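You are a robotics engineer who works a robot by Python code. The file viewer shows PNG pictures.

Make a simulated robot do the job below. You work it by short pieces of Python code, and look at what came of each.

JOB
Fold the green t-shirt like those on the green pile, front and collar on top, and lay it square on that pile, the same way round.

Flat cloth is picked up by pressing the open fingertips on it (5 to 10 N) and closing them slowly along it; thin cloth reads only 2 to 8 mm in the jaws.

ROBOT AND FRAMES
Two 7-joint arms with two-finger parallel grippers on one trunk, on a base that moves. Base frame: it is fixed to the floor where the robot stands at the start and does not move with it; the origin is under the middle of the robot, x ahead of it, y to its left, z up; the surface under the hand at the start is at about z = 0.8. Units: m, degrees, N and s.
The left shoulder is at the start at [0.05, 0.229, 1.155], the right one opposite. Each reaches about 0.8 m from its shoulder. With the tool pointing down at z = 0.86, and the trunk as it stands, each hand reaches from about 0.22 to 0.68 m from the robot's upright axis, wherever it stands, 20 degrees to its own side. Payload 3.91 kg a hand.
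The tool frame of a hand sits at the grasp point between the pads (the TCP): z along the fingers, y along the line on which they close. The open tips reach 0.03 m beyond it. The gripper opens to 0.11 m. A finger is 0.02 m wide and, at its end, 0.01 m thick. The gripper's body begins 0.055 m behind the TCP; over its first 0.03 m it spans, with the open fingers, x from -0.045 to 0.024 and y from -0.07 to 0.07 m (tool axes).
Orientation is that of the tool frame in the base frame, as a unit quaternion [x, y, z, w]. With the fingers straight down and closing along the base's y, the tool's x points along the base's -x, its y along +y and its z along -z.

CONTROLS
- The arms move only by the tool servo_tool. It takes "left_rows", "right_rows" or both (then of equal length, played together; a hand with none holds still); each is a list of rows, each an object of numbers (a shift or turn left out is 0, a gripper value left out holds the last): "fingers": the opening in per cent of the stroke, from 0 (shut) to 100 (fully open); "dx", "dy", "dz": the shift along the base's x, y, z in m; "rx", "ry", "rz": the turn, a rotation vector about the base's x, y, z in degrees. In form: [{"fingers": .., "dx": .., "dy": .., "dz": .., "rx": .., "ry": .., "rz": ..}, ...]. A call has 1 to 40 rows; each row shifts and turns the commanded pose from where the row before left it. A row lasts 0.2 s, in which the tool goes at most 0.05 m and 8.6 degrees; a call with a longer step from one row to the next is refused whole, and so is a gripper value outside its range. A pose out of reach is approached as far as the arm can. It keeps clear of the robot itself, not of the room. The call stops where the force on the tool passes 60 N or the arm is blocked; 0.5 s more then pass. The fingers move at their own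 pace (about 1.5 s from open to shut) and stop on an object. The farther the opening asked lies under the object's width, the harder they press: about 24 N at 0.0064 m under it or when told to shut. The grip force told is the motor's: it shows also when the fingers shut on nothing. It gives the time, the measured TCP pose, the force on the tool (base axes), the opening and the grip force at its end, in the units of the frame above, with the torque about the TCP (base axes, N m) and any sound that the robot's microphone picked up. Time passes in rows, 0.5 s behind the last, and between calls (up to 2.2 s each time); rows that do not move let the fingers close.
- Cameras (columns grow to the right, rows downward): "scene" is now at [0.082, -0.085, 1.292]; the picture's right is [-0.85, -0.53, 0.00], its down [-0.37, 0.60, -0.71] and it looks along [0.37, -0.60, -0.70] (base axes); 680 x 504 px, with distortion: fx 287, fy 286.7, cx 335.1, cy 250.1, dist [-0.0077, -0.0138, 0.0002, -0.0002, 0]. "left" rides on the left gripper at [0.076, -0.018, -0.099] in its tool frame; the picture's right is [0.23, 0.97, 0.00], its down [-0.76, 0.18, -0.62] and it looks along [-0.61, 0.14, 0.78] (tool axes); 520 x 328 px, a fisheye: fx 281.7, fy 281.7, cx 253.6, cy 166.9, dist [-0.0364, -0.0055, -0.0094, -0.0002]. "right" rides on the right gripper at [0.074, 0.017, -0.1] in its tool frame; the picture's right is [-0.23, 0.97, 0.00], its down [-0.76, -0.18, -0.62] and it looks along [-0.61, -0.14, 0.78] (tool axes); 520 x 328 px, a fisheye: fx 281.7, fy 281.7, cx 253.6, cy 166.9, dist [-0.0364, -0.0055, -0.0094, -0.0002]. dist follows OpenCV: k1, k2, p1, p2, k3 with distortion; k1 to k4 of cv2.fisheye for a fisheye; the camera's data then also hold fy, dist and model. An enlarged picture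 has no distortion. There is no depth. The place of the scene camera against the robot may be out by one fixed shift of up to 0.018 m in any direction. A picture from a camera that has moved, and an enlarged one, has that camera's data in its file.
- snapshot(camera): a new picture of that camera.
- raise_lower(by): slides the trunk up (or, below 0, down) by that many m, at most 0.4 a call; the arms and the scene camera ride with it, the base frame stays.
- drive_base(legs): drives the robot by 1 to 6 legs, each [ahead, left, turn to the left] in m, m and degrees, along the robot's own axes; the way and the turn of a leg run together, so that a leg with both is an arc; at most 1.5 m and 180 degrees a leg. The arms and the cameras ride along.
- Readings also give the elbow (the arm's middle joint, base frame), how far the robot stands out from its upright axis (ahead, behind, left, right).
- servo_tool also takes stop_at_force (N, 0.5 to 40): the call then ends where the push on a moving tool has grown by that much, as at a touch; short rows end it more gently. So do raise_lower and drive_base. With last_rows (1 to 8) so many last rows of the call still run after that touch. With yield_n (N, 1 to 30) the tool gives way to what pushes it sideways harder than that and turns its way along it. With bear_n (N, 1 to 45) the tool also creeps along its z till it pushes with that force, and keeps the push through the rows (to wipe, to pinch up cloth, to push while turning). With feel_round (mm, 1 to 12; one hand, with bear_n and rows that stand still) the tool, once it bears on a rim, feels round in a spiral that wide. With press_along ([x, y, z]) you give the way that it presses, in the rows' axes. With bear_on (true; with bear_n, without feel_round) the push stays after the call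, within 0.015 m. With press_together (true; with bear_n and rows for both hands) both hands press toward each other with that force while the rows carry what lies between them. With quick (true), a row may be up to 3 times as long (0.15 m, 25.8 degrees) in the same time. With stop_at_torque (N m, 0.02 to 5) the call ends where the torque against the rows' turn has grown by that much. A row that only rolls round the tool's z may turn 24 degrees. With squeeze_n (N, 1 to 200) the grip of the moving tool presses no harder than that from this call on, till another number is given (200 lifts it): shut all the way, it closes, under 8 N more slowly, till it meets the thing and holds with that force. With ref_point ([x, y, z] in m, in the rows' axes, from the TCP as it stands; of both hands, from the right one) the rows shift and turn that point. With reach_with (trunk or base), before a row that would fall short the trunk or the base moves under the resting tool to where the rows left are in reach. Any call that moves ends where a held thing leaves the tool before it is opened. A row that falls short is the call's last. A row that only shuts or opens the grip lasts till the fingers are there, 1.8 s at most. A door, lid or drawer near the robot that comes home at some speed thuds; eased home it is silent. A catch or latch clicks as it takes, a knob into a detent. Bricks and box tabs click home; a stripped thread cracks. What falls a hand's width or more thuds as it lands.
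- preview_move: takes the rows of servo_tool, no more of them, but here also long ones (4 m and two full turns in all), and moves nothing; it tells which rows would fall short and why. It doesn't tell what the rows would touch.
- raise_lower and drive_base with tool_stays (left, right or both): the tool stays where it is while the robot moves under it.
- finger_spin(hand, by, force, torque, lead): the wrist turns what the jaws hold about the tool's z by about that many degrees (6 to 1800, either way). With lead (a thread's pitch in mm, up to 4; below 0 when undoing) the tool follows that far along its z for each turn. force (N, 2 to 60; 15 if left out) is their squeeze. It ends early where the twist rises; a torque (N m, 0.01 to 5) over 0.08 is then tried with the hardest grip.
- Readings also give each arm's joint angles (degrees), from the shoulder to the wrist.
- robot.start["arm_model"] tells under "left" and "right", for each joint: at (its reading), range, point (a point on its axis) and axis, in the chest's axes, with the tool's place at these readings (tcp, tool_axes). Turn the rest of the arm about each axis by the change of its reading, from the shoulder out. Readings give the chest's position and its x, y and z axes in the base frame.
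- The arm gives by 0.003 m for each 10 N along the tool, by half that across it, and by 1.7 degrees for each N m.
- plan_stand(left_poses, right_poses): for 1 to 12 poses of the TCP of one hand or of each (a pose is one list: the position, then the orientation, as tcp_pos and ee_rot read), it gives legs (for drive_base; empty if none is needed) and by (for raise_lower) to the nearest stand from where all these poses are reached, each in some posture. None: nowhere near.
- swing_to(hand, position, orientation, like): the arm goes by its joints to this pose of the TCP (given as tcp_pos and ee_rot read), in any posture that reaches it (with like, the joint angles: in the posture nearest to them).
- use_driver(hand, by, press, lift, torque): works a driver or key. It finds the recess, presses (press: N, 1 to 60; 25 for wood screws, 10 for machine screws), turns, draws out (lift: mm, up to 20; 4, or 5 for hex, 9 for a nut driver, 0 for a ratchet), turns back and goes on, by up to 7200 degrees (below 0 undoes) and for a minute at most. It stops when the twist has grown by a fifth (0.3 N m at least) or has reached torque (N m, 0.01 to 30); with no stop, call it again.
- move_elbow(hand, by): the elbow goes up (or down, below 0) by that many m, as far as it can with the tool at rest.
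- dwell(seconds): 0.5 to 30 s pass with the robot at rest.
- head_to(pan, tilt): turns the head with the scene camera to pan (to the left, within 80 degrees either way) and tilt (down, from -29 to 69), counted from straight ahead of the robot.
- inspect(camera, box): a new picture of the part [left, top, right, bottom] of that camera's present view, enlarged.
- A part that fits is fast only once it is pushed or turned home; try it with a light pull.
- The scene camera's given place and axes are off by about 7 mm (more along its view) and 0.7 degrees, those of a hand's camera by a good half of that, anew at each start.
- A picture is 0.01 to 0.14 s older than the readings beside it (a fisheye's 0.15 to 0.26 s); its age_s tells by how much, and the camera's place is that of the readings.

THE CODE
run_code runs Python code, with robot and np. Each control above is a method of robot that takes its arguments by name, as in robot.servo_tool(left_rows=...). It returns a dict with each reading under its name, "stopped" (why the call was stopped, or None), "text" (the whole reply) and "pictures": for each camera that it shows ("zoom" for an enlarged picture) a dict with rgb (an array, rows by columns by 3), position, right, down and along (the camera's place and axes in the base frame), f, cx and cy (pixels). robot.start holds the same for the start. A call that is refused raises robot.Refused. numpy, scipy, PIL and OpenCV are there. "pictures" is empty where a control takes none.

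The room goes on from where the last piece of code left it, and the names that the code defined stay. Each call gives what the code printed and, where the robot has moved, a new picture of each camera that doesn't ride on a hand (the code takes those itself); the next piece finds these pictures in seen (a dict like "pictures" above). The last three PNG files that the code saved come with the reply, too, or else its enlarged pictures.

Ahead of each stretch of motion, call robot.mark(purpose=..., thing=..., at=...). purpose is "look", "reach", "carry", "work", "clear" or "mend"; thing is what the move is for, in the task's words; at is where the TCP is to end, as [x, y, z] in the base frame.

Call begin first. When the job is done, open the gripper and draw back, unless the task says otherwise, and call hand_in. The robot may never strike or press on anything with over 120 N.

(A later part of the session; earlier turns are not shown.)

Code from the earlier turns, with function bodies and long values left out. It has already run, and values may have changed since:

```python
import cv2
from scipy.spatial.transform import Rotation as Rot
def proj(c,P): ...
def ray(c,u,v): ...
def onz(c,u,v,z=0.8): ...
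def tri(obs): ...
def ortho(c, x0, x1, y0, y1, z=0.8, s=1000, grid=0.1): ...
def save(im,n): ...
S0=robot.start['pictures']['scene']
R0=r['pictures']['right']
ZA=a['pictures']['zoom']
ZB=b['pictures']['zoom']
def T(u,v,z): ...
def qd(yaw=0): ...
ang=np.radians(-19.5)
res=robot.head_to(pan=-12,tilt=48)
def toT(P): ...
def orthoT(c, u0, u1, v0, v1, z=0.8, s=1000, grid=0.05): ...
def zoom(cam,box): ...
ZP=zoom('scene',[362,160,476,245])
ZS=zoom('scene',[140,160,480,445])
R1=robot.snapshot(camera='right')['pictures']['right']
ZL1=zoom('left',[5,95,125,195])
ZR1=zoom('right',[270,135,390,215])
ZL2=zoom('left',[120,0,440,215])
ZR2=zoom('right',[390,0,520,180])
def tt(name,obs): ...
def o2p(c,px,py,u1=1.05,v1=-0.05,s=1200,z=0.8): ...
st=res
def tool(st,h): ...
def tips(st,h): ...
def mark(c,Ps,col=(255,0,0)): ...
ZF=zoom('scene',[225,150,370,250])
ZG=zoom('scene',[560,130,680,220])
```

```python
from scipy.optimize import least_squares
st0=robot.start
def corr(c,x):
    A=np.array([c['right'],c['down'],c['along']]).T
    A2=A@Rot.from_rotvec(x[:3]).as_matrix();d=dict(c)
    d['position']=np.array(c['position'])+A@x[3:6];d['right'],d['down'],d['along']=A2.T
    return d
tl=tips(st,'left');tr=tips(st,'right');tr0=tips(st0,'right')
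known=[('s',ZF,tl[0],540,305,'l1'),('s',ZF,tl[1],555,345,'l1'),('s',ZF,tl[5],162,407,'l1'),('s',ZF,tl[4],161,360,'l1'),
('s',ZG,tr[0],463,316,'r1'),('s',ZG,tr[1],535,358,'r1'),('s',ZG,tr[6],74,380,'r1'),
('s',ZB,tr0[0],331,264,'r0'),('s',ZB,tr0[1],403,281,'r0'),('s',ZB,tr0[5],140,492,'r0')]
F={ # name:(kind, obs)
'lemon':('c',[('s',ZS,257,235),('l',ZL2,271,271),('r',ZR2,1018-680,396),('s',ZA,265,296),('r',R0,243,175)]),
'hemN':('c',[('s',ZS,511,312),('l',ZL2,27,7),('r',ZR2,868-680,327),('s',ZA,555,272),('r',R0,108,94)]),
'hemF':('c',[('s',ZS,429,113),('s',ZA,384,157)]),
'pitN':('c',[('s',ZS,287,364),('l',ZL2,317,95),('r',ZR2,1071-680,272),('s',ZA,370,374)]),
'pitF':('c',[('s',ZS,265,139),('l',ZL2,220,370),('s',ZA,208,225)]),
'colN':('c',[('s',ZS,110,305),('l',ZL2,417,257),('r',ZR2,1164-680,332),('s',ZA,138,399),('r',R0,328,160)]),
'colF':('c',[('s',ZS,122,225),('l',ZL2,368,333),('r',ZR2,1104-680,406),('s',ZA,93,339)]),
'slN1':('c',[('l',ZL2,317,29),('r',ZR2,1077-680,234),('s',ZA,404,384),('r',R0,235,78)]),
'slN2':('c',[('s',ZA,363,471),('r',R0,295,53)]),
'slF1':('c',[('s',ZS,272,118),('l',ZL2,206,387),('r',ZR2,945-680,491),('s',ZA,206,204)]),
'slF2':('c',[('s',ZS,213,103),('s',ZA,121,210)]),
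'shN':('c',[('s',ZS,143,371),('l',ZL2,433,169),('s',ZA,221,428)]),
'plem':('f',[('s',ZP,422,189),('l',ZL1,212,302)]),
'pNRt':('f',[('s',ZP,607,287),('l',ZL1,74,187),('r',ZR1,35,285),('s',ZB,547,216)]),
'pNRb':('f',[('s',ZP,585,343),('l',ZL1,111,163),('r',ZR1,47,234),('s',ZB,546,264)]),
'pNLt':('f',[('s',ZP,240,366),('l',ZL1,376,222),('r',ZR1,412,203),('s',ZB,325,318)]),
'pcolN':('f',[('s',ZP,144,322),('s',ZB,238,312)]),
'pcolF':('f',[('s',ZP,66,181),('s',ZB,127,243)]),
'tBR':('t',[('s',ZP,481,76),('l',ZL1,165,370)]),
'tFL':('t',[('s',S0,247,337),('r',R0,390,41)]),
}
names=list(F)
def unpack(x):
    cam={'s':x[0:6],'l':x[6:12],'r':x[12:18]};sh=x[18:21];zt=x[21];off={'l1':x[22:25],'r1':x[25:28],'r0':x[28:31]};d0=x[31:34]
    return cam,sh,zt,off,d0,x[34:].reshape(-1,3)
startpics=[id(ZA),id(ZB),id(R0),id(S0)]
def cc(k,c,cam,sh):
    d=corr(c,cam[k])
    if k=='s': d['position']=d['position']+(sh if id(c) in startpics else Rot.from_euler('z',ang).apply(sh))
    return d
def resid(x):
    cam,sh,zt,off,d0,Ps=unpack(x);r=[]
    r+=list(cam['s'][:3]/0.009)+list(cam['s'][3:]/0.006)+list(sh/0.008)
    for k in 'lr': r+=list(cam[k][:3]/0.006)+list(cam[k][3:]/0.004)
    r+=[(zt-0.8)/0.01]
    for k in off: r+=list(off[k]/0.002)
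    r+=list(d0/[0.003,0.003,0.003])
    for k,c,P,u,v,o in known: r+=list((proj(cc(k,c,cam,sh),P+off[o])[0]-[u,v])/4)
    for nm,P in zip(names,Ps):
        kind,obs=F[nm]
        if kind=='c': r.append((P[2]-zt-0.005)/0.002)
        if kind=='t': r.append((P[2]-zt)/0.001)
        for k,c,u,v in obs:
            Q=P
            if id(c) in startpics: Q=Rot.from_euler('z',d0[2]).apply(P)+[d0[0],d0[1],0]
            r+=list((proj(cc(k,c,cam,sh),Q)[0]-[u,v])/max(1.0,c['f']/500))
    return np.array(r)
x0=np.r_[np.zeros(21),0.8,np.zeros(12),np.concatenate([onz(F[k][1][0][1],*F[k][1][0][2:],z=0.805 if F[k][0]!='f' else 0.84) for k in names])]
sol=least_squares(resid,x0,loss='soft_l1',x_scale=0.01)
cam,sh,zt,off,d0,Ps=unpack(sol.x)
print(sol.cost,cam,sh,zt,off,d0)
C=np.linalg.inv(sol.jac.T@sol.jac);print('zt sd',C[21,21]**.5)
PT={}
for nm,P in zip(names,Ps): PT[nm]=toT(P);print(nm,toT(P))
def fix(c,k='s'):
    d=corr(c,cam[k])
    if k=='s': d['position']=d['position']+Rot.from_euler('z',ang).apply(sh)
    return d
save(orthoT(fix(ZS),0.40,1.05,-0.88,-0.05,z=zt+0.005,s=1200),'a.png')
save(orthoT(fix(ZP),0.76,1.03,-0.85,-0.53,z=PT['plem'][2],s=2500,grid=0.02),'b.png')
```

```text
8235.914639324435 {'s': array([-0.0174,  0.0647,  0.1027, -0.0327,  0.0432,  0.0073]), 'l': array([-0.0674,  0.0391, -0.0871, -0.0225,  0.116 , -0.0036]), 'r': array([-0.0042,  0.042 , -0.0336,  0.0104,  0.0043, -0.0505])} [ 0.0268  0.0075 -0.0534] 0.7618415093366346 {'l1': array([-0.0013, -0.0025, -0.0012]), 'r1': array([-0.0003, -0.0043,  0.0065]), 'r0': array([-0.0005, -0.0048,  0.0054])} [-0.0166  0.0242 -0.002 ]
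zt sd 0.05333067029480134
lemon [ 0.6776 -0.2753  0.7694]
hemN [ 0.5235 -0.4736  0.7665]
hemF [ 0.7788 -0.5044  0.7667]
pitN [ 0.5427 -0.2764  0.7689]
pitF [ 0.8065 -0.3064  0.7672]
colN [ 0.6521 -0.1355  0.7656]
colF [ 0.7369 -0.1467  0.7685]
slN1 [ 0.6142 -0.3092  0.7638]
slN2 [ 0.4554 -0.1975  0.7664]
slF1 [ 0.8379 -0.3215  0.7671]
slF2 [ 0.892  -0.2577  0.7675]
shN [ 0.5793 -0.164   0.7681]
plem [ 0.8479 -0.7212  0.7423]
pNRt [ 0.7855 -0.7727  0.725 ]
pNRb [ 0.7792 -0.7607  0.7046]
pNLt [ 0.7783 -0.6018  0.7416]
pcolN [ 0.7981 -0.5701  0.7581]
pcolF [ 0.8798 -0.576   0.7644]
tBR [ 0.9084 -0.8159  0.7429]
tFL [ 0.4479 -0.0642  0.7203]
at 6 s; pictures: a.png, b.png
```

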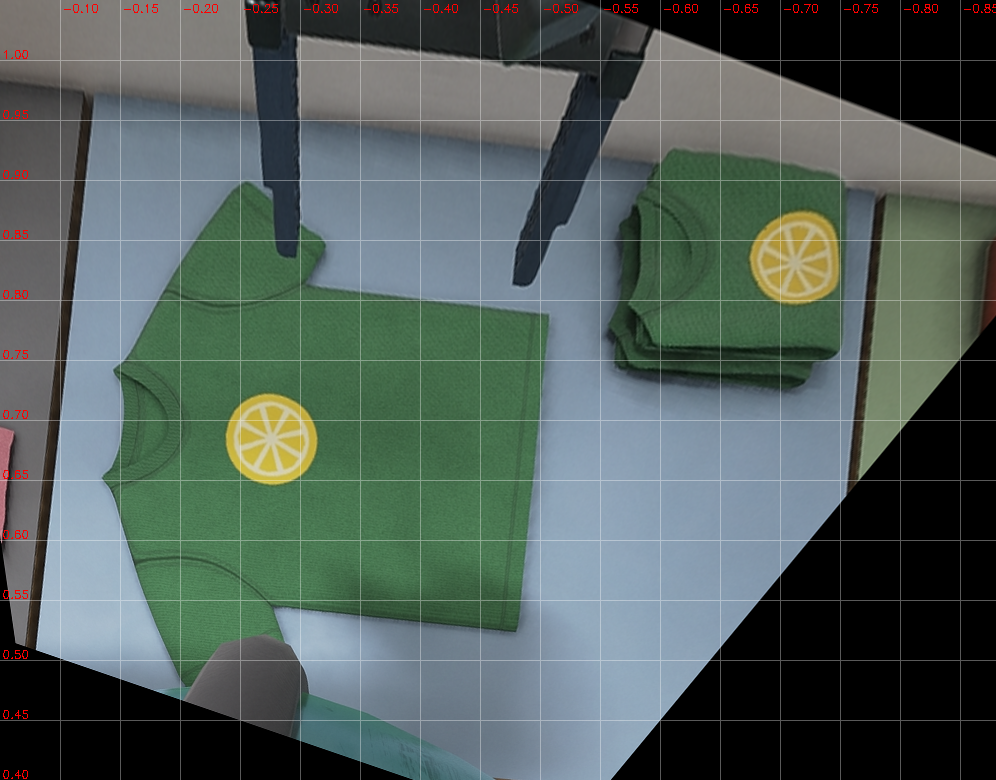

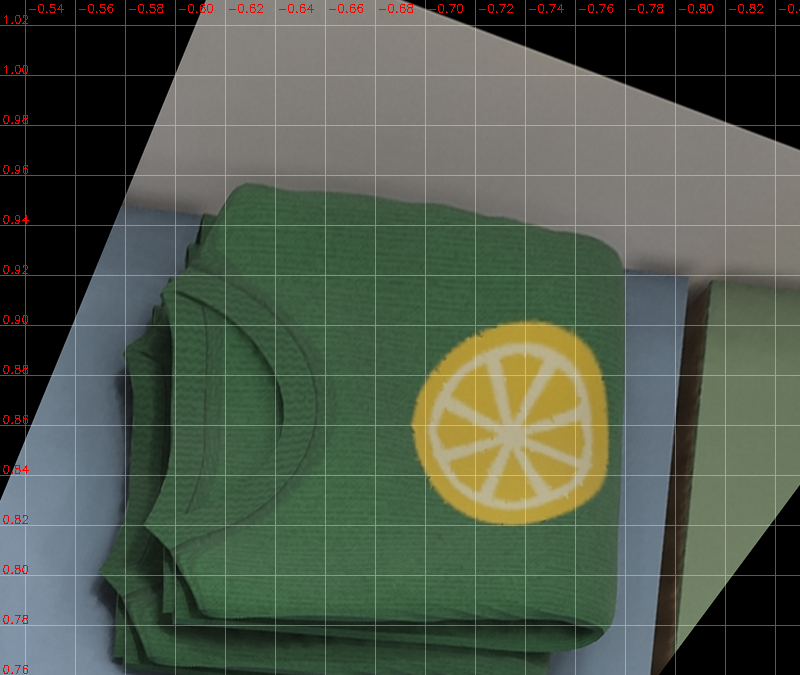

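```python
def proj(c,P):
    P=np.atleast_2d(np.array(P,float)); d=P-np.array(c['position'])
    X=d@np.array(c['right']);Y=d@np.array(c['down']);Z=d@np.array(c['along'])
    m=c.get('model'); D=c.get('dist'); fy=c.get('fy',c['f'])
    if m=='fisheye':
        r=np.hypot(X,Y)+1e-12; th=np.arctan2(r,Z)
        td=th*(1+D[0]*th**2+D[1]*th**4+D[2]*th**6+D[3]*th**8)
        x=X/r*td;y=Y/r*td; bad=th>1.3
    else:
        x=X/Z;y=Y/Z; bad=(Z<=0.005)
        if m=='radial':
            bad|=(x*x+y*y>2.6)
            r2=x*x+y*y;k=1+D[0]*r2+D[1]*r2**2+D[4]*r2**3
            x,y=x*k+2*D[2]*x*y+D[3]*(r2+2*x*x),y*k+D[2]*(r2+2*y*y)+2*D[3]*x*y
    uv=np.c_[c['f']*x+c['cx'],fy*y+c['cy']]; uv[bad]=-1000
    return uv
for nm in names:
    print(nm,[toT(onz(c,u,v,0.805 if F[nm][0]!='f' else 0.84))[:2].round(3) for k,c,u,v in F[nm][1]])
sol=least_squares(resid,x0,loss='soft_l1',x_scale=0.01)
cam,sh,zt,off,d0,Ps=unpack(sol.x)
print(sol.cost,cam,sh,zt,off,d0)
C=np.linalg.inv(sol.jac.T@sol.jac);print('zt sd',C[21,21]**.5)
PT={}
for nm,P in zip(names,Ps): PT[nm]=toT(P);print(nm,toT(P))
save(orthoT(fix(ZS),0.40,1.05,-0.88,-0.05,z=zt+0.005,s=1200),'a.png')
save(orthoT(fix(ZP),0.76,1.03,-0.85,-0.53,z=PT['plem'][2],s=2500,grid=0.02),'b.png')
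```

```text
lemon [array([ 0.71 , -0.287]), array([ 0.698, -0.286]), array([ 0.707, -0.294]), array([ 0.721, -0.29 ]), array([ 0.7  , -0.289])]
hemN [array([ 0.563, -0.535]), array([ 0.552, -0.526]), array([ 0.561, -0.537]), array([ 0.571, -0.54 ]), array([ 0.554, -0.526])]
hemF [array([ 0.866, -0.532]), array([ 0.876, -0.539])]
pitN [array([ 0.558, -0.309]), array([ 0.551, -0.301]), array([ 0.561, -0.314]), array([ 0.563, -0.309])]
pitF [array([ 0.862, -0.303]), array([ 0.844, -0.304]), array([ 0.872, -0.303])]
colN [array([ 0.655, -0.136]), array([ 0.649, -0.139]), array([ 0.658, -0.153]), array([ 0.661, -0.136]), array([ 0.65 , -0.142])]
colF [array([ 0.756, -0.135]), array([ 0.747, -0.139]), array([ 0.756, -0.154]), array([ 0.763, -0.134])]
slN1 [array([ 0.516, -0.318]), array([ 0.526, -0.33 ]), array([ 0.533, -0.325]), array([ 0.519, -0.316])]
slN2 [array([ 0.473, -0.242]), array([ 0.47 , -0.235])]
slF1 [array([ 0.901, -0.315]), array([ 0.878, -0.316]), array([ 0.884, -0.331]), array([ 0.913, -0.32 ])]
slF2 [array([ 0.951, -0.234]), array([ 0.962, -0.24 ])]
shN [array([ 0.58 , -0.177]), array([ 0.575, -0.175]), array([ 0.585, -0.176])]
plem [array([ 0.909, -0.735]), array([ 0.882, -0.721])]
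pNRt [array([ 0.832, -0.78 ]), array([ 0.811, -0.765]), array([ 0.814, -0.786]), array([ 0.841, -0.785])]
pNRb [array([ 0.802, -0.755]), array([ 0.79 , -0.738]), array([ 0.787, -0.776]), array([ 0.799, -0.745])]
pNLt [array([ 0.818, -0.617]), array([ 0.797, -0.605]), array([ 0.804, -0.627]), array([ 0.824, -0.618])]
pcolN [array([ 0.85 , -0.589]), array([ 0.856, -0.588])]
pcolF [array([ 0.946, -0.586]), array([ 0.955, -0.589])]
tBR [array([ 1.032, -0.834]), array([ 0.997, -0.82 ])]
tFL [array([ 0.412, -0.09 ]), array([ 0.421, -0.095])]
28.66159550164999 {'s': array([-0.0139,  0.013 ,  0.0098, -0.0089, -0.0008,  0.0031]), 'l': array([-0.0069,  0.007 , -0.0001, -0.0052,  0.0042,  0.0016]), 'r': array([-0.0024,  0.0033, -0.0048,  0.0002,  0.0011, -0.0069])} [ 0.0018  0.0002 -0.0021] 0.7959744314273528 {'l1': array([0.0001, 0.    , 0.0003]), 'r1': array([-0.0002, -0.0001, -0.0004]), 'r0': array([-0.0008,  0.0005, -0.0006])} [-0.0001  0.0007 -0.0011]
zt sd 0.0034304425713665237
lemon [ 0.7058 -0.2851  0.8039]
hemN [ 0.5593 -0.5298  0.8005]
hemF [ 0.8552 -0.5291  0.801 ]
pitN [ 0.5572 -0.3027  0.8013]
pitF [ 0.8576 -0.3026  0.7997]
colN [ 0.6569 -0.1342  0.7999]
colF [ 0.7567 -0.1343  0.7999]
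slN1 [ 0.5221 -0.3181  0.8012]
slN2 [ 0.4699 -0.2351  0.8019]
slF1 [ 0.8919 -0.3156  0.8015]
slF2 [ 0.9412 -0.2379  0.8018]
shN [ 0.5813 -0.1725  0.8006]
plem [ 0.904  -0.7364  0.8268]
pNRt [ 0.8313 -0.7849  0.8241]
pNRb [ 0.8205 -0.7761  0.8052]
pNLt [ 0.8174 -0.6174  0.8252]
pcolN [ 0.8542 -0.5923  0.8221]
pcolF [ 0.9435 -0.5877  0.827 ]
tBR [ 1.0176 -0.8322  0.796 ]
tFL [ 0.4184 -0.0865  0.7957]
at 6 s; pictures: a.png, b.png
```

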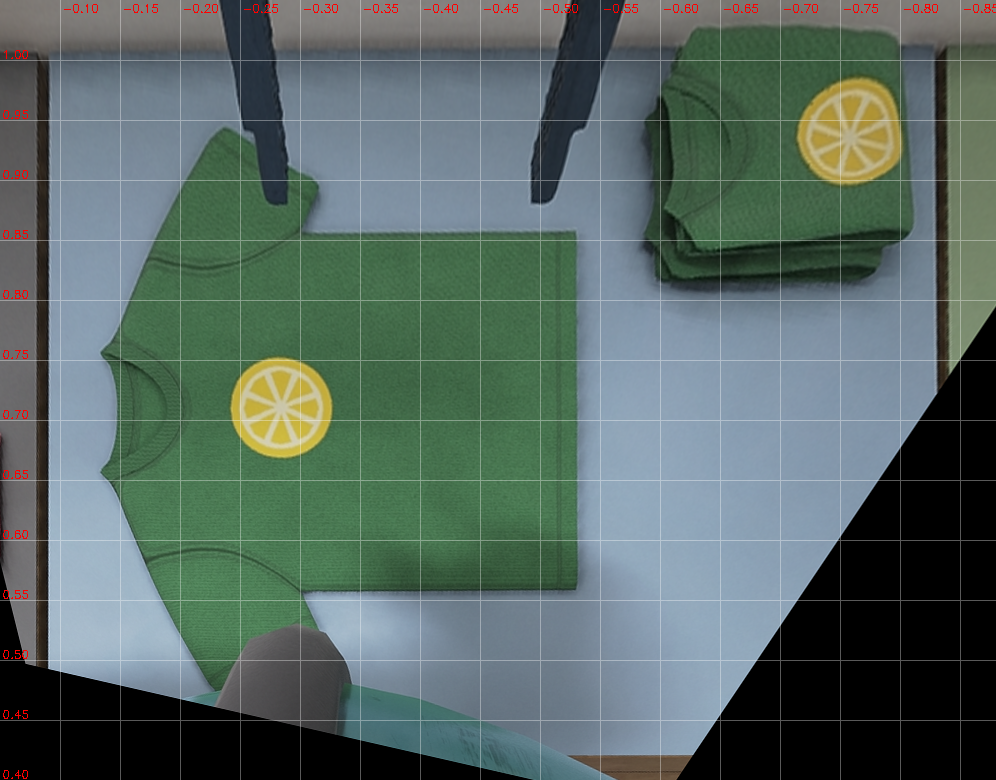

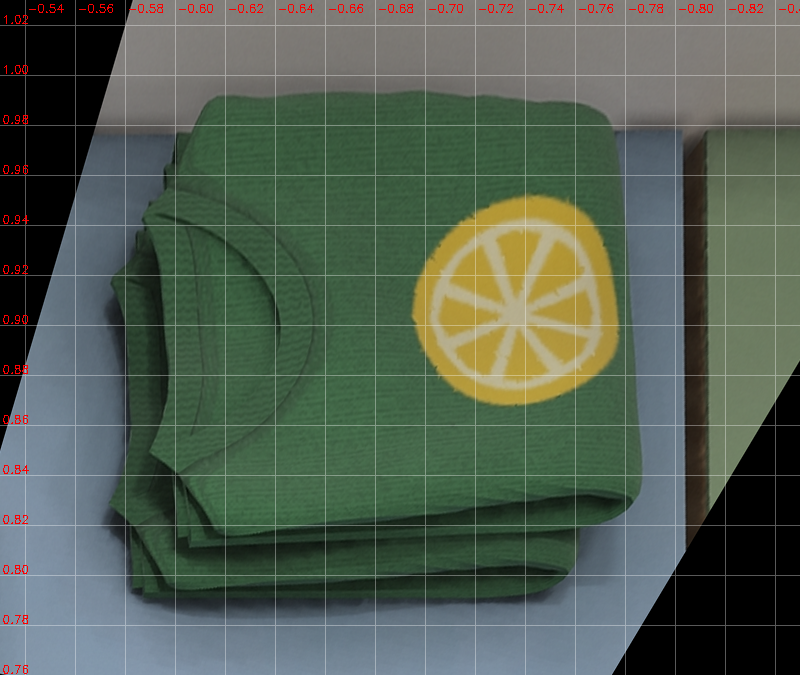

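```python
from scipy.spatial.transform import Slerp
from scipy.interpolate import PchipInterpolator
ZT=0.796
RT=Rot.from_euler('z',ang);RD=Rot.from_quat([0,1,0,0])
def ori(yaw=0,fwd=0,side=0):
    # fwd>0: fingers lean to +u ; side>0: fingers lean to +v (applied last)
    return RT*Rot.from_euler('x',side,degrees=True)*Rot.from_euler('y',-fwd,degrees=True)*Rot.from_euler('z',yaw,degrees=True)*RD
def W(u,v,h,R,f=None):
    # fingertip point -> tcp pose
    return (T(u,v,ZT+h)-R.apply([0,0,0.03]),R,f)
def cur(h,s=None):
    s=s or st;p,R=tool(s,h);return (p,R,None)
def tipT(h,s=None):
    p,R=tool(s or st,h);q=toT(p+R.apply([0,0,0.03]));q[2]-=ZT;return q
def plan(paths,step=0.04,rot=7.5,ease=True):
    # paths: {hand:[pose,...]} same count, first is the start; smooth joint timing
    hs=list(paths);K=len(paths[hs[0]]);d=[0]
    for k in range(1,K):
        d.append(d[-1]+max(1e-3,max(max(np.linalg.norm(paths[h][k][0]-paths[h][k-1][0])/step,np.degrees((paths[h][k][1]*paths[h][k-1][1].inv()).magnitude())/rot) for h in hs)))
    d=np.array(d);N=int(np.ceil(d[-1]))+(2 if ease else 0)
    while True:
        w=np.ones(N)
        if ease and N>=4: w[0]=w[-1]=0.35;w[1]=min(w[1],0.75);w[-2]=min(w[-2],0.75)
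        ts=np.clip(np.r_[0,np.cumsum(w)]/w.sum()*d[-1],0,d[-1]);out={};ok=True
        for h in hs:
            P=PchipInterpolator(d,np.array([p[0] for p in paths[h]]))(ts);Rs=Slerp(d,Rot.concatenate([p[1] for p in paths[h]]))(ts);rows=[]
            for i in range(1,N+1):
                dp=P[i]-P[i-1];rv=np.degrees((Rs[i]*Rs[i-1].inv()).as_rotvec())
                if np.linalg.norm(dp)>0.049 or np.linalg.norm(rv)>8.5: ok=False
                row=dict(dx=dp[0],dy=dp[1],dz=dp[2],rx=rv[0],ry=rv[1],rz=rv[2]);row={k:float(x) for k,x in row.items()}
                k=min(K-1,int(np.searchsorted(d,ts[i]-1e-9)))
                if paths[h][k][2] is not None: row['fingers']=float(paths[h][k][2])
                rows.append(row)
            out[h+'_rows']=rows
        if ok: return out
        N+=1
def coarse(paths):
    out={}
    for h,p in paths.items():
        rows=[]
        for a_,b_ in zip(p[:-1],p[1:]):
            dp=b_[0]-a_[0];rv=np.degrees((b_[1]*a_[1].inv()).as_rotvec())
            rows.append({k:float(x) for k,x in dict(dx=dp[0],dy=dp[1],dz=dp[2],rx=rv[0],ry=rv[1],rz=rv[2]).items()})
        out[h+'_rows']=rows
    return out
def show(s):
    print('t',s['time_s'],'stopped',s['stopped'])
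    for h in('left','right'):
        print(h,'tip',tipT(h,s),'axis',toT(tool(s,h)[1].apply([0,0,1])).round(2),'F',toT(s[h+'_force']).round(1),'w',s[h+'_grip_width'],s[h+'_finger_force'],s[h+'_joint angles'],'elb',toT(s[h+'_elbow']).round(2))
    print(s['robot x, y, heading'],s['chest position'])
show(st)
def side_path(v,yaw,u0,sg,shift,tilt):
    return [W(u0,v,0.0,ori(yaw)),W(u0+sg*0.04,v,0.07,ori(yaw)),W(u0+sg*0.11,v,0.15,ori(yaw,sg*5)),W(u0+sg*0.06,v,0.10,ori(yaw,sg*20)),W(u0,v,0.05,ori(yaw,sg*35)),W(u0-sg*shift,v,0.015,ori(yaw,sg*tilt))]
pl=[cur('left'),W(0.62,-0.21,0.10,ori(70))]+side_path(-0.185,90,0.617,1,0.04,45)+[W(0.55,-0.185,0.06,ori(90,40)),W(0.65,-0.185,0.08,ori(90,10))]+side_path(-0.185,90,0.735,-1,0.02,40)
pr=[cur('right'),W(0.61,-0.55,0.10,ori(-70))]+side_path(-0.512,-90,0.617,1,0.04,45)+[W(0.55,-0.512,0.06,ori(-90,40)),W(0.65,-0.512,0.08,ori(-90,10))]+side_path(-0.512,-90,0.735,-1,0.02,40)
print(robot.preview_move(**coarse({'left':pl,'right':pr}))['text'])
```

```text
t 5.5 stopped None
left tip [ 0.6586 -0.375   0.2248] axis [-0. -0. -1.] F [ 0.1 -0.1  0.1] w 0.1099 0.0 [100.3, 9.7, -86.5, 91.3, -79.5, 94.9, -98.1] elb [ 0.6  -0.08  1.21]
right tip [ 0.5723 -0.7708  0.2684] axis [-0.01 -0.   -1.  ] F [-0.2 -0.1  0.1] w 0.1099 0.0 [55.0, 87.6, -28.5, 114.5, -79.6, 115.1, -151.3] elb [ 0.33 -0.88  1.16]
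[0.1187, -0.4075, -19.5] [0.1177, -0.4065, 1.1548]
left hand would fall short: row 7, 8, 9, 15 (row 7: joint 3, 4, 5 at its end (1 is at the shoulder); short by 0.025 m and 4.0 degrees; the last pose is in reach with the trunk moved by -0.1 m; with reach_with the robot looks for a place from which the rows are in reach)
right hand would fall short: row 7, 8, 9, 15 (row 7: joint 3, 4, 5 at its end (1 is at the shoulder); short by 0.03 m and 5.0 degrees; the last pose is in reach with the trunk moved by -0.1 m; with reach_with the robot looks for a place from which the rows are in reach)
at 6 s; pictures: scene
```

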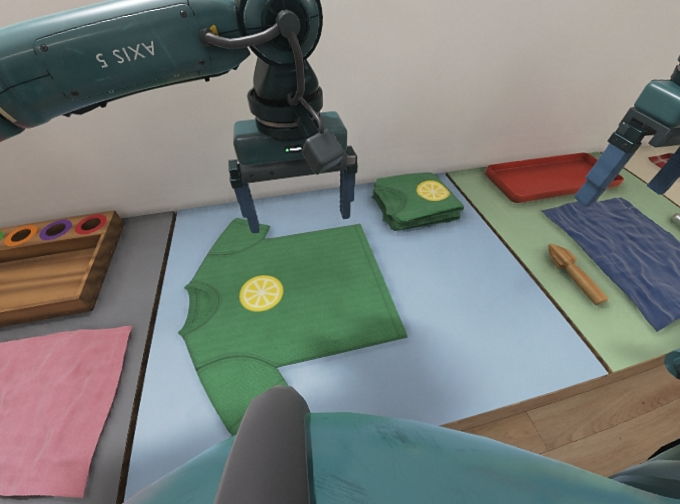

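```python
def side_path(v,yaw,u0,sg,shift,tilt):
    return [W(u0,v,0.0,ori(yaw)),W(u0+sg*0.04,v,0.07,ori(yaw)),W(u0+sg*0.115,v,0.15,ori(yaw,sg*5)),W(u0+sg*0.07,v,0.10,ori(yaw,sg*tilt*0.5)),W(u0+sg*(0.035-shift),v,0.05,ori(yaw,sg*tilt*0.9)),W(u0-sg*shift,v,0.015,ori(yaw,sg*tilt))]
for sh1,t1,t2 in [(0.02,40,35),(0.02,35,30),(0.03,30,28),(0.01,35,25)]:
    P={}
    for h,v,yaw,pre in [('left',-0.185,90,W(0.62,-0.21,0.10,ori(70))),('right',-0.512,-90,W(0.61,-0.55,0.10,ori(-70)))]:
        P[h]=[cur(h),pre]+side_path(v,yaw,0.617,1,sh1,t1)+[W(0.617-sh1-0.02,v,0.05,ori(yaw,t1-5)),W(0.65,v,0.08,ori(yaw,10))]+side_path(v,yaw,0.797-0.022-sh1,-1,0.01,t2)+[W(0.797-0.022-sh1+0.03,v,0.05,ori(yaw,-t2+5))]
    print(sh1,t1,t2,robot.preview_move(**coarse(P))['text'])
```

```text
0.02 40 35 left hand would fall short: row 8, 15, 16 (row 8: joint 4 at its end (1 is at the shoulder); short by 0.018 m and 2.0 degrees; the last pose is in reach with the trunk moved by -0.05 m; with reach_with the robot looks for a place from which the rows are in reach)
right hand would fall short: row 7, 8, 15 (row 7: joint 3, 5 at its end (1 is at the shoulder); short by 0.01 m and 1.0 degrees; another posture of the arm reaches the last pose; with reach_with the robot looks for a place from which the rows are in reach)
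0.02 35 30 left hand would fall short: row 8 (row 8: joint 4 at its end (1 is at the shoulder); short by 0.011 m and 1.0 degrees; another posture of the arm reaches the last pose; with reach_with the robot looks for a place from which the rows are in reach)
right hand would fall short: row 8 (row 8: joint 4 at its end (1 is at the shoulder); short by 0.016 m and 2.0 degrees; another posture of the arm reaches the last pose; with reach_with the robot looks for a place from which the rows are in reach)
0.03 30 28 left hand would fall short: row 8 (row 8: joint 4 at its end (1 is at the shoulder); short by 0.011 m and 1.0 degrees; another posture of the arm reaches the last pose; with reach_with the robot looks for a place from which the rows are in reach)
right hand would fall short: row 8 (row 8: joint 4 at its end (1 is at the shoulder); short by 0.016 m and 2.0 degrees; another posture of the arm reaches the last pose; with reach_with the robot looks for a place from which the rows are in reach)
0.01 35 25 right hand would fall short: row 8 (row 8: joint 4 at its end (1 is at the shoulder); short by 0.005 m and 0.0 degrees; another posture of the arm reaches the last pose; with reach_with the robot looks for a place from which the rows are in reach)
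at 6 s; pictures: scene
```

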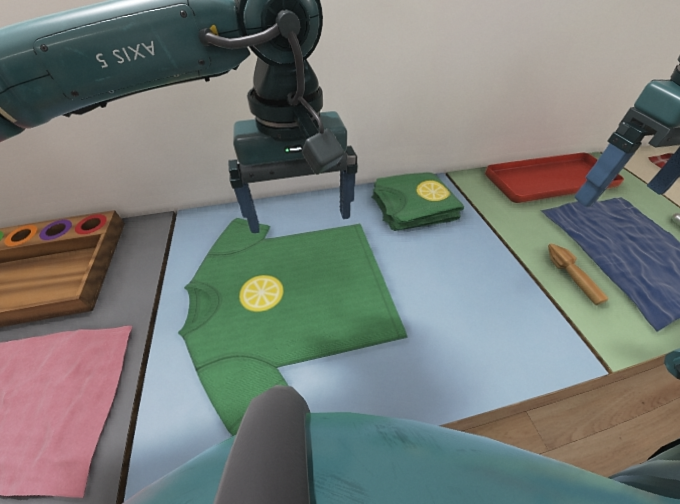

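```python
def go(paths,step=0.04,rot=7.5,**kw):
    global st
    P={h:[cur(h)]+p for h,p in paths.items()}
    st=robot.servo_tool(**plan(P,step,rot),**kw);show(st);return st
def mk(purpose,thing,pose): robot.mark(purpose=purpose,thing=thing,at=[float(x) for x in pose[0]])
def hands(name='a.png'):
    global HL,HR
    HL=robot.snapshot(camera='left')['pictures']['left'];HR=robot.snapshot(camera='right')['pictures']['right']
    save(cv2.resize(np.hstack([HL['rgb'],HR['rgb']]),None,fx=1.4,fy=1.4,interpolation=cv2.INTER_CUBIC),name)
U0=0.617;VL=-0.186;VR=-0.512
mk('reach','green t-shirt',W(U0,VL,0.005,ori(90)))
go({'left':[W(0.625,-0.225,0.11,ori(70),42),W(U0,VL,0.022,ori(90),42)],'right':[W(0.61,-0.56,0.12,ori(-70),42),W(U0,VR,0.022,ori(-90),42)]})
hands()
save(orthoT(fix(HL,'l'),0.52,0.72,-0.26,-0.10,z=0.801,s=3000,grid=0.02),'b.png')
save(orthoT(fix(HR,'r'),0.52,0.72,-0.60,-0.44,z=0.801,s=3000,grid=0.02),'c.png')
```

```text
t 9.0 stopped None
left tip [ 0.6172 -0.1863  0.0212] axis [-0.  0. -1.] F [ 0.  -0.1  0. ] w 0.0467 0.1 [81.9, 44.4, -104.3, 117.5, -104.6, 75.3, -14.3] elb [0.53 0.09 1.12]
right tip [ 0.6171 -0.5122  0.0218] axis [-0. -0. -1.] F [ 0.  -0.4  0.1] w 0.0459 0.1 [52.6, 45.6, -70.1, 118.3, -116.1, 94.7, -22.9] elb [ 0.48 -0.78  1.02]
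[0.1187, -0.4075, -19.5] [0.1178, -0.4065, 1.1569]
at 9 s; pictures: scene, a.png, b.png, c.png
```

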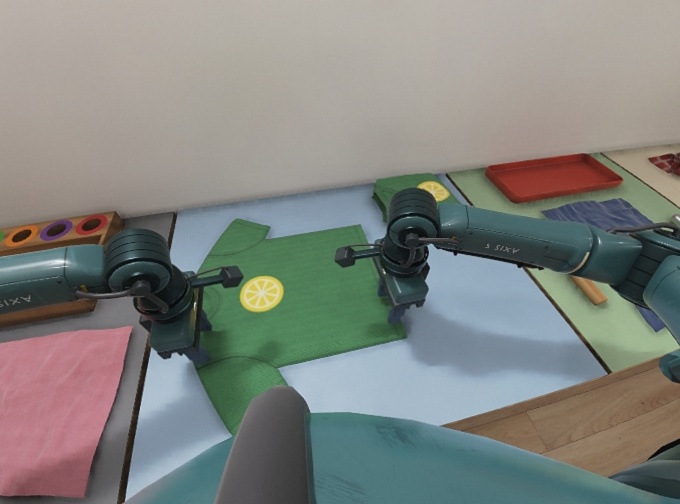

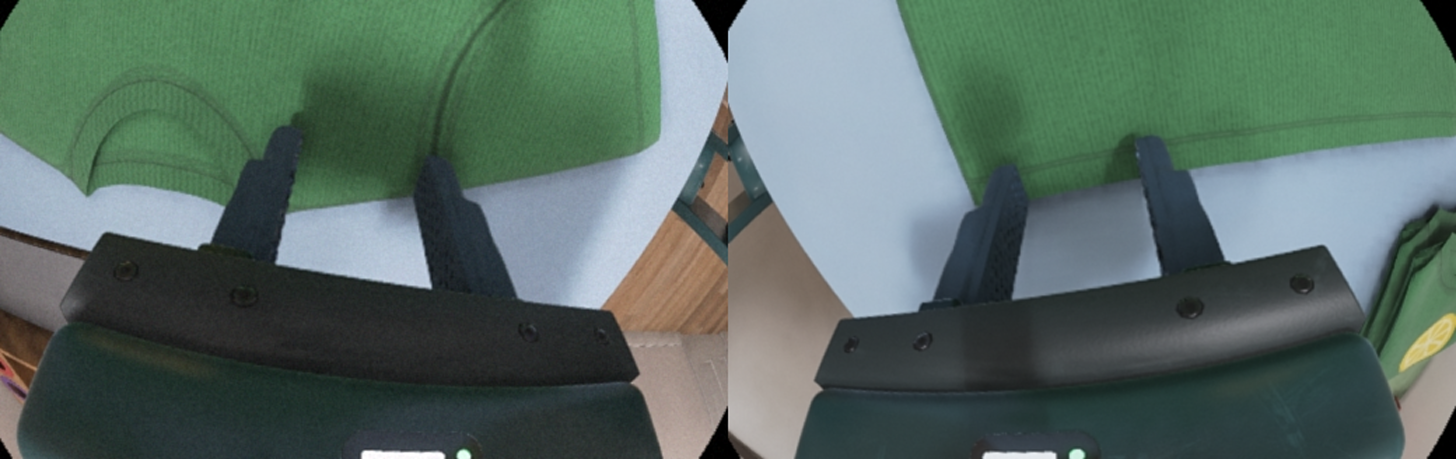

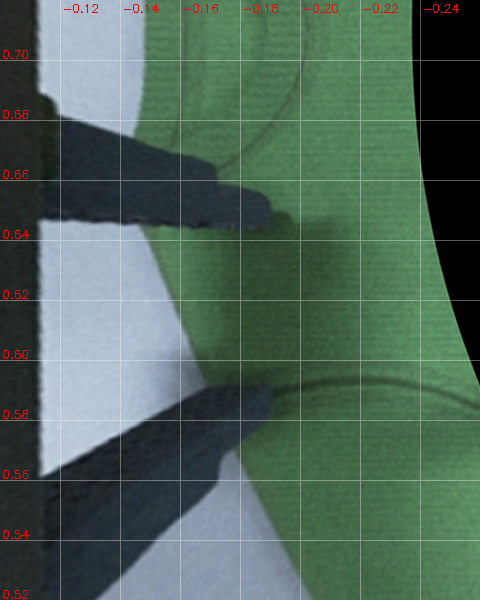

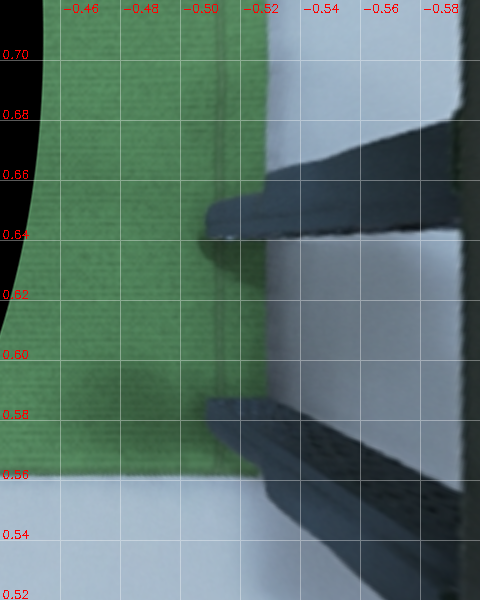

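```python
def both(rows,**kw):
    global st
    st=robot.servo_tool(left_rows=rows,right_rows=rows,**kw);show(st);return st
both([{'dz':-0.008},{'dz':-0.005}]+[{}]*5,bear_n=7)
print(st['text'][:600])
```

```text
t 10.6 stopped None
left tip [ 0.6172 -0.1868  0.0056] axis [-0.  0. -1.] F [-0.5  1.1  6.5] w 0.0467 0.1 [80.0, 43.7, -105.1, 116.1, -106.5, 73.9, -14.4] elb [0.53 0.09 1.11]
right tip [ 0.6171 -0.5126  0.0036] axis [ 0. -0. -1.] F [-0.7 -0.8  5.3] w 0.0459 0.2 [51.0, 45.4, -71.3, 116.7, -118.3, 92.5, -24.0] elb [ 0.48 -0.78  1.02]
[0.1187, -0.4075, -19.5] [0.1171, -0.4063, 1.1571]
time_s: 10.6
left_tcp_pos: [0.5195, -0.3822, 0.8316]
left_ee_rot: [-0.577, 0.817, 0.002, 0.0]
left_force: [-0.1, 1.2, 6.5]
left_mean force: [-0.13, 1.36, 8.24]
left_torque: [0.04, 0.05, -0.01]
left_grip_width: 0.0467
left_finger_force: 0.1
left_joint angles: [80.0, 43.7, -105.1, 116.1, -106.5, 73.9, -14.4]
left_elbow: [0.5269, -0.0962, 1.1101]
right_tcp_pos: [0.4106, -0.6891, 0.8296]
right_ee_rot: [0.815, 0.579, -0.001, 0.001]
right_force: [-0.9, -0.5, 5.3]
right_mean force: [-0.56, -0.63, 6.66]
right_torque: [0.01, -0.06, 0.01]
right_grip_width: 0.0459
right_finger_force: 0.2
right_joint angl
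at 11 s; pictures: scene
```

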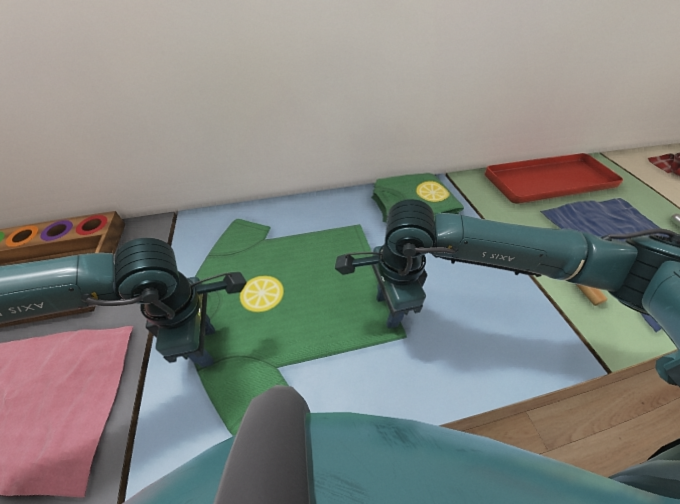

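```python
both([{'fingers':f} for f in (36,30,24,18,12,6,0)]+[{}],bear_n=7)
hands()
save(zoom('scene',[130,190,450,440])['rgb'],'b.png')
```

```text
t 18.8 stopped None
left tip [ 0.6171 -0.1869  0.0056] axis [-0.  0. -1.] F [0.  0.2 7.3] w 0.0062 3.6 [79.9, 43.7, -105.0, 116.2, -106.8, 74.1, -14.3] elb [0.53 0.09 1.11]
right tip [ 0.6175 -0.5117  0.0036] axis [ 0.  0. -1.] F [0.2 1.2 7. ] w 0.0043 24.0 [50.9, 45.4, -71.2, 116.8, -118.4, 92.3, -23.6] elb [ 0.48 -0.78  1.02]
[0.1187, -0.4075, -19.5] [0.1171, -0.4063, 1.1572]
at 19 s; pictures: scene, a.png, b.png
```

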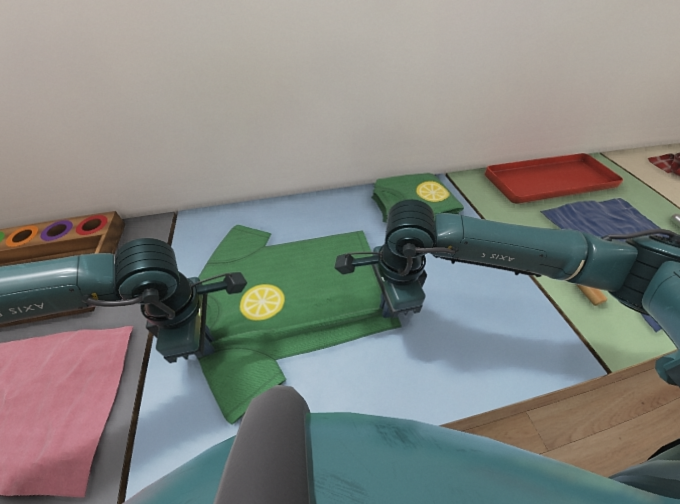

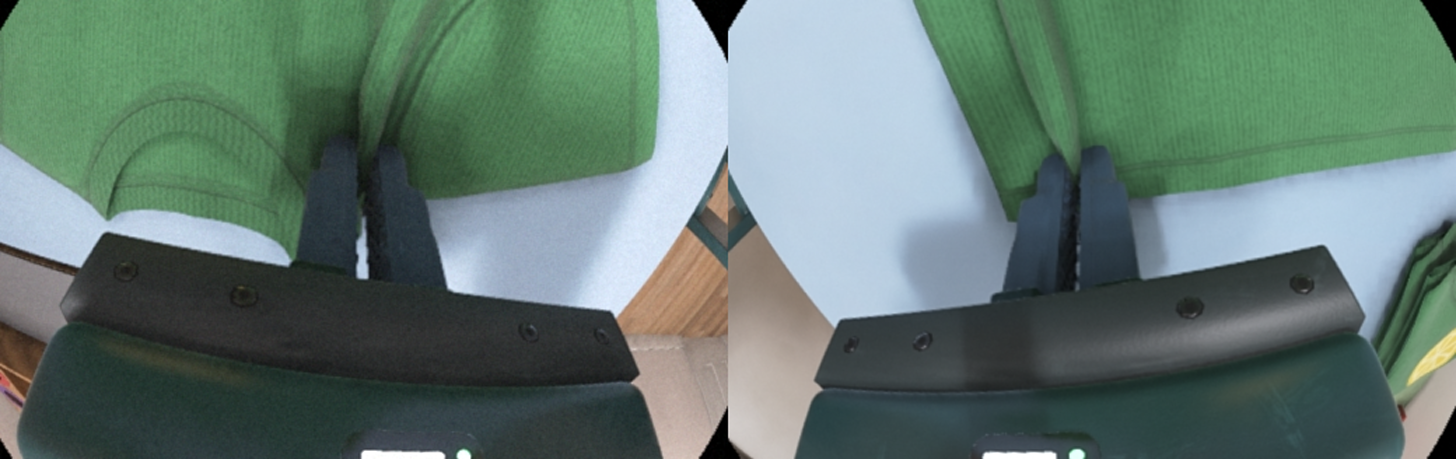

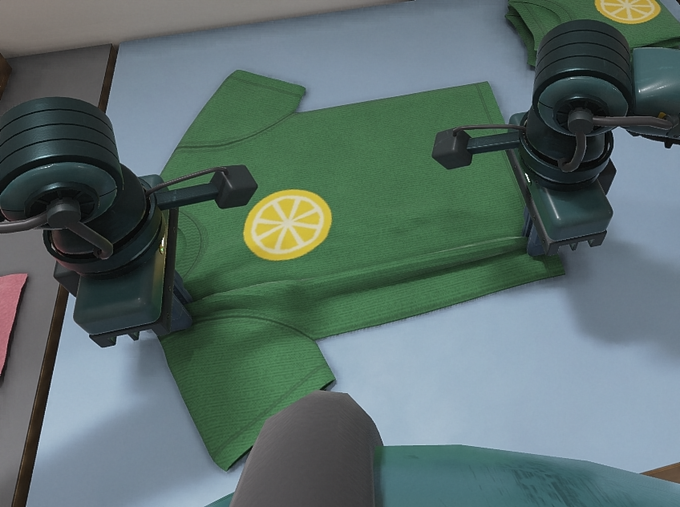

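```python
mk('work','green t-shirt',W(U0+0.115,VL,0.155,ori(90,5)))
both([{'fingers':0,'dz':0.003},{'fingers':0}])
if st['left_finger_force']>10 and st['right_finger_force']>10:
    go({h:[W(U0+0.035,v,0.07,ori(y)),W(U0+0.115,v,0.155,ori(y,5))] for h,v,y in [('left',VL+0.001,90),('right',VR-0.001,-90)]},step=0.02)
hands()
save(zoom('scene',[130,170,450,420])['rgb'],'b.png')
```

```text
t 19.4 stopped None
left tip [ 0.6169 -0.1866  0.0063] axis [-0.  0. -1.] F [ 0.  -0.3  1. ] w 0.0059 2.7 [80.0, 43.7, -104.9, 116.3, -106.5, 74.3, -14.3] elb [0.53 0.09 1.11]
right tip [ 0.6172 -0.5119  0.0041] axis [ 0.  0. -1.] F [0.1 0.4 1.4] w 0.0043 24.1 [51.0, 45.4, -71.2, 116.9, -118.2, 92.6, -23.4] elb [ 0.48 -0.78  1.02]
[0.1187, -0.4075, -19.5] [0.1176, -0.4065, 1.1567]
at 19 s; pictures: scene, a.png, b.png
```

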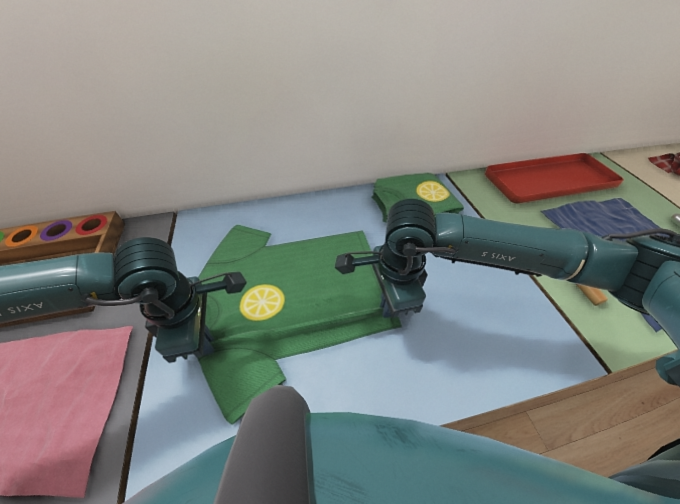

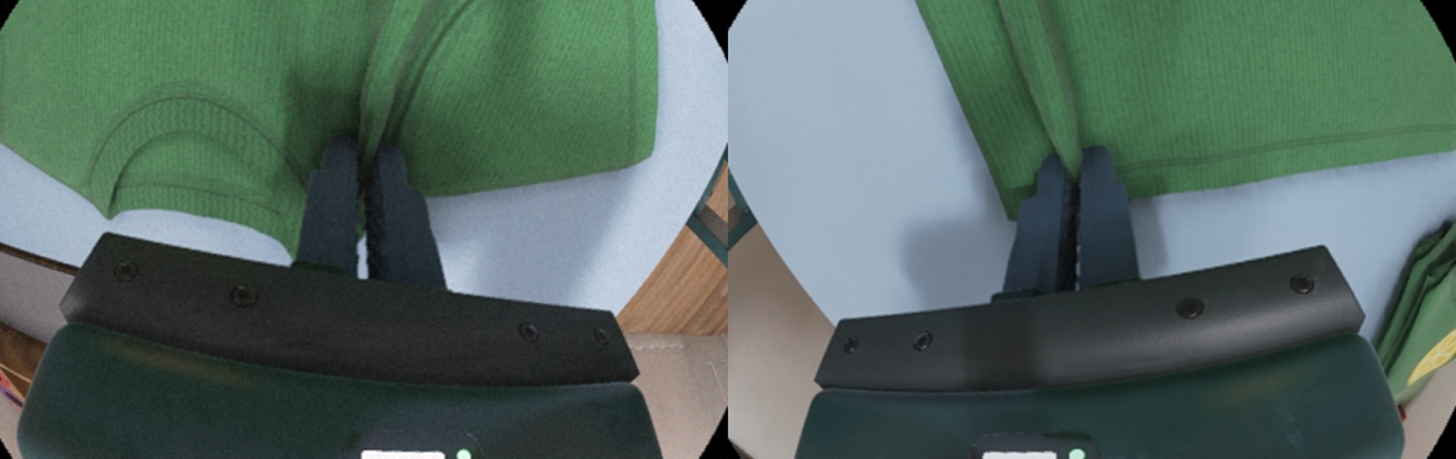

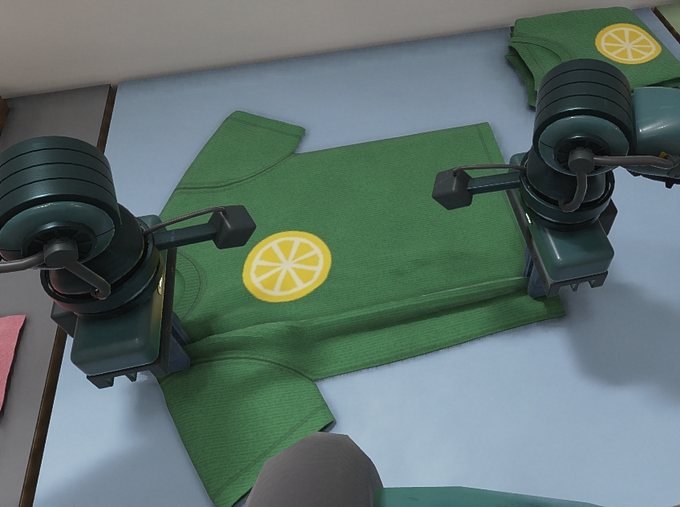

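```python
st=robot.servo_tool(left_rows=[{'fingers':0},{'fingers':0},{'fingers':0}],squeeze_n=20);show(st);print(st['text'])
```

```text
t 20.1 stopped None
left tip [ 0.6168 -0.1868  0.0068] axis [-0.  0. -1.] F [ 0.1 -0.4  0.5] w 0.0043 21.5 [80.0, 43.8, -104.9, 116.3, -106.5, 74.3, -14.3] elb [0.53 0.09 1.11]
right tip [ 0.6174 -0.5119  0.0041] axis [ 0.  0. -1.] F [0.1 0.1 1.5] w 0.0043 24.0 [51.0, 45.4, -71.2, 116.9, -118.2, 92.6, -23.4] elb [ 0.48 -0.78  1.02]
[0.1187, -0.4075, -19.5] [0.1176, -0.4065, 1.157]
time_s: 20.1
left_tcp_pos: [0.5192, -0.3821, 0.8328]
left_ee_rot: [-0.577, 0.817, 0.003, 0.0]
left_force: [0.0, -0.4, 0.5]
left_mean force: [-0.02, -0.39, 0.72]
left_torque: [0.01, 0.02, -0.02]
left_grip_width: 0.0043
left_finger_force: 21.5
left_joint angles: [80.0, 43.8, -104.9, 116.3, -106.5, 74.3, -14.3]
left_elbow: [0.5269, -0.0959, 1.1109]
right_tcp_pos: [0.4111, -0.6886, 0.8301]
right_ee_rot: [0.817, 0.576, 0.0, 0.0]
right_force: [0.1, 0.1, 1.5]
right_mean force: [0.2, 0.31, 1.39]
right_torque: [0.01, -0.01, 0.0]
right_grip_width: 0.0043
right_finger_force: 24.0
right_joint angles: [51.0, 45.4, -71.2, 116.9, -118.2, 92.6, -23.4]
right_elbow: [0.1929, -0.8961, 1.016]
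left joints allow a turn about the tool's z of: [160.0, -190.0]
trunk travel left (down, up): [-0.375, 0.128]
robot x, y, heading: [0.1187, -0.4075, -19.5]
stands out: [0.43, 0.3, 0.5, 0.5]
chest position: [0.1176, -0.4065, 1.157]
chest axes: [[0.9432, -0.3322, 0.0001], [0.3322, 0.9432, 0.0], [-0.0001, 0.0, 1.0]]
head pan, tilt: [-12.1, 48.1]
at 20 s; pictures: scene
```

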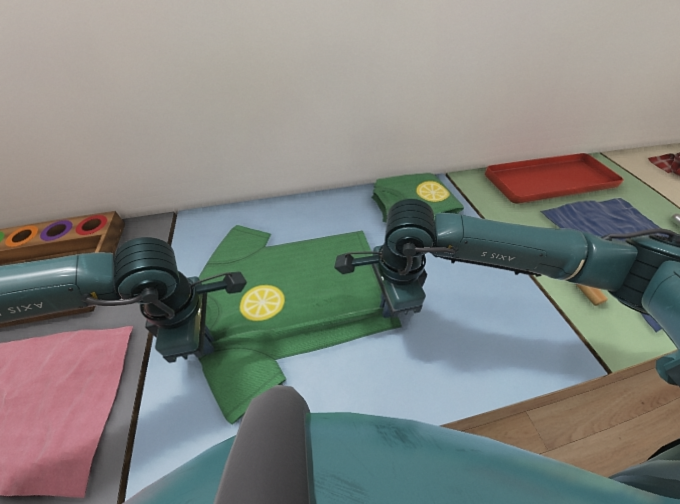

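```python
HV=[('left',VL+0.001,90),('right',VR-0.001,-90)]
go({h:[W(U0+0.035,v,0.07,ori(y)),W(U0+0.115,v,0.16,ori(y,5))] for h,v,y in HV},step=0.02)
hands()
save(zoom('scene',[130,170,450,420])['rgb'],'b.png')
```

```text
t 22.9 stopped None
left tip [ 0.7327 -0.1841  0.1599] axis [ 0.09 -0.   -1.  ] F [-0.1 -0.7 -0.2] w 0.0043 20.4 [95.0, 39.4, -92.9, 100.0, -90.6, 87.0, -29.3] elb [0.55 0.07 1.18]
right tip [ 0.7316 -0.5125  0.1597] axis [ 0.08 -0.01 -1.  ] F [-0.2  0.6  0.1] w 0.0041 23.9 [77.4, 38.7, -69.6, 100.4, -102.0, 101.6, -31.9] elb [ 0.55 -0.75  1.11]
[0.1187, -0.4075, -19.5] [0.1178, -0.4066, 1.1546]
at 23 s; pictures: scene, a.png, b.png
```

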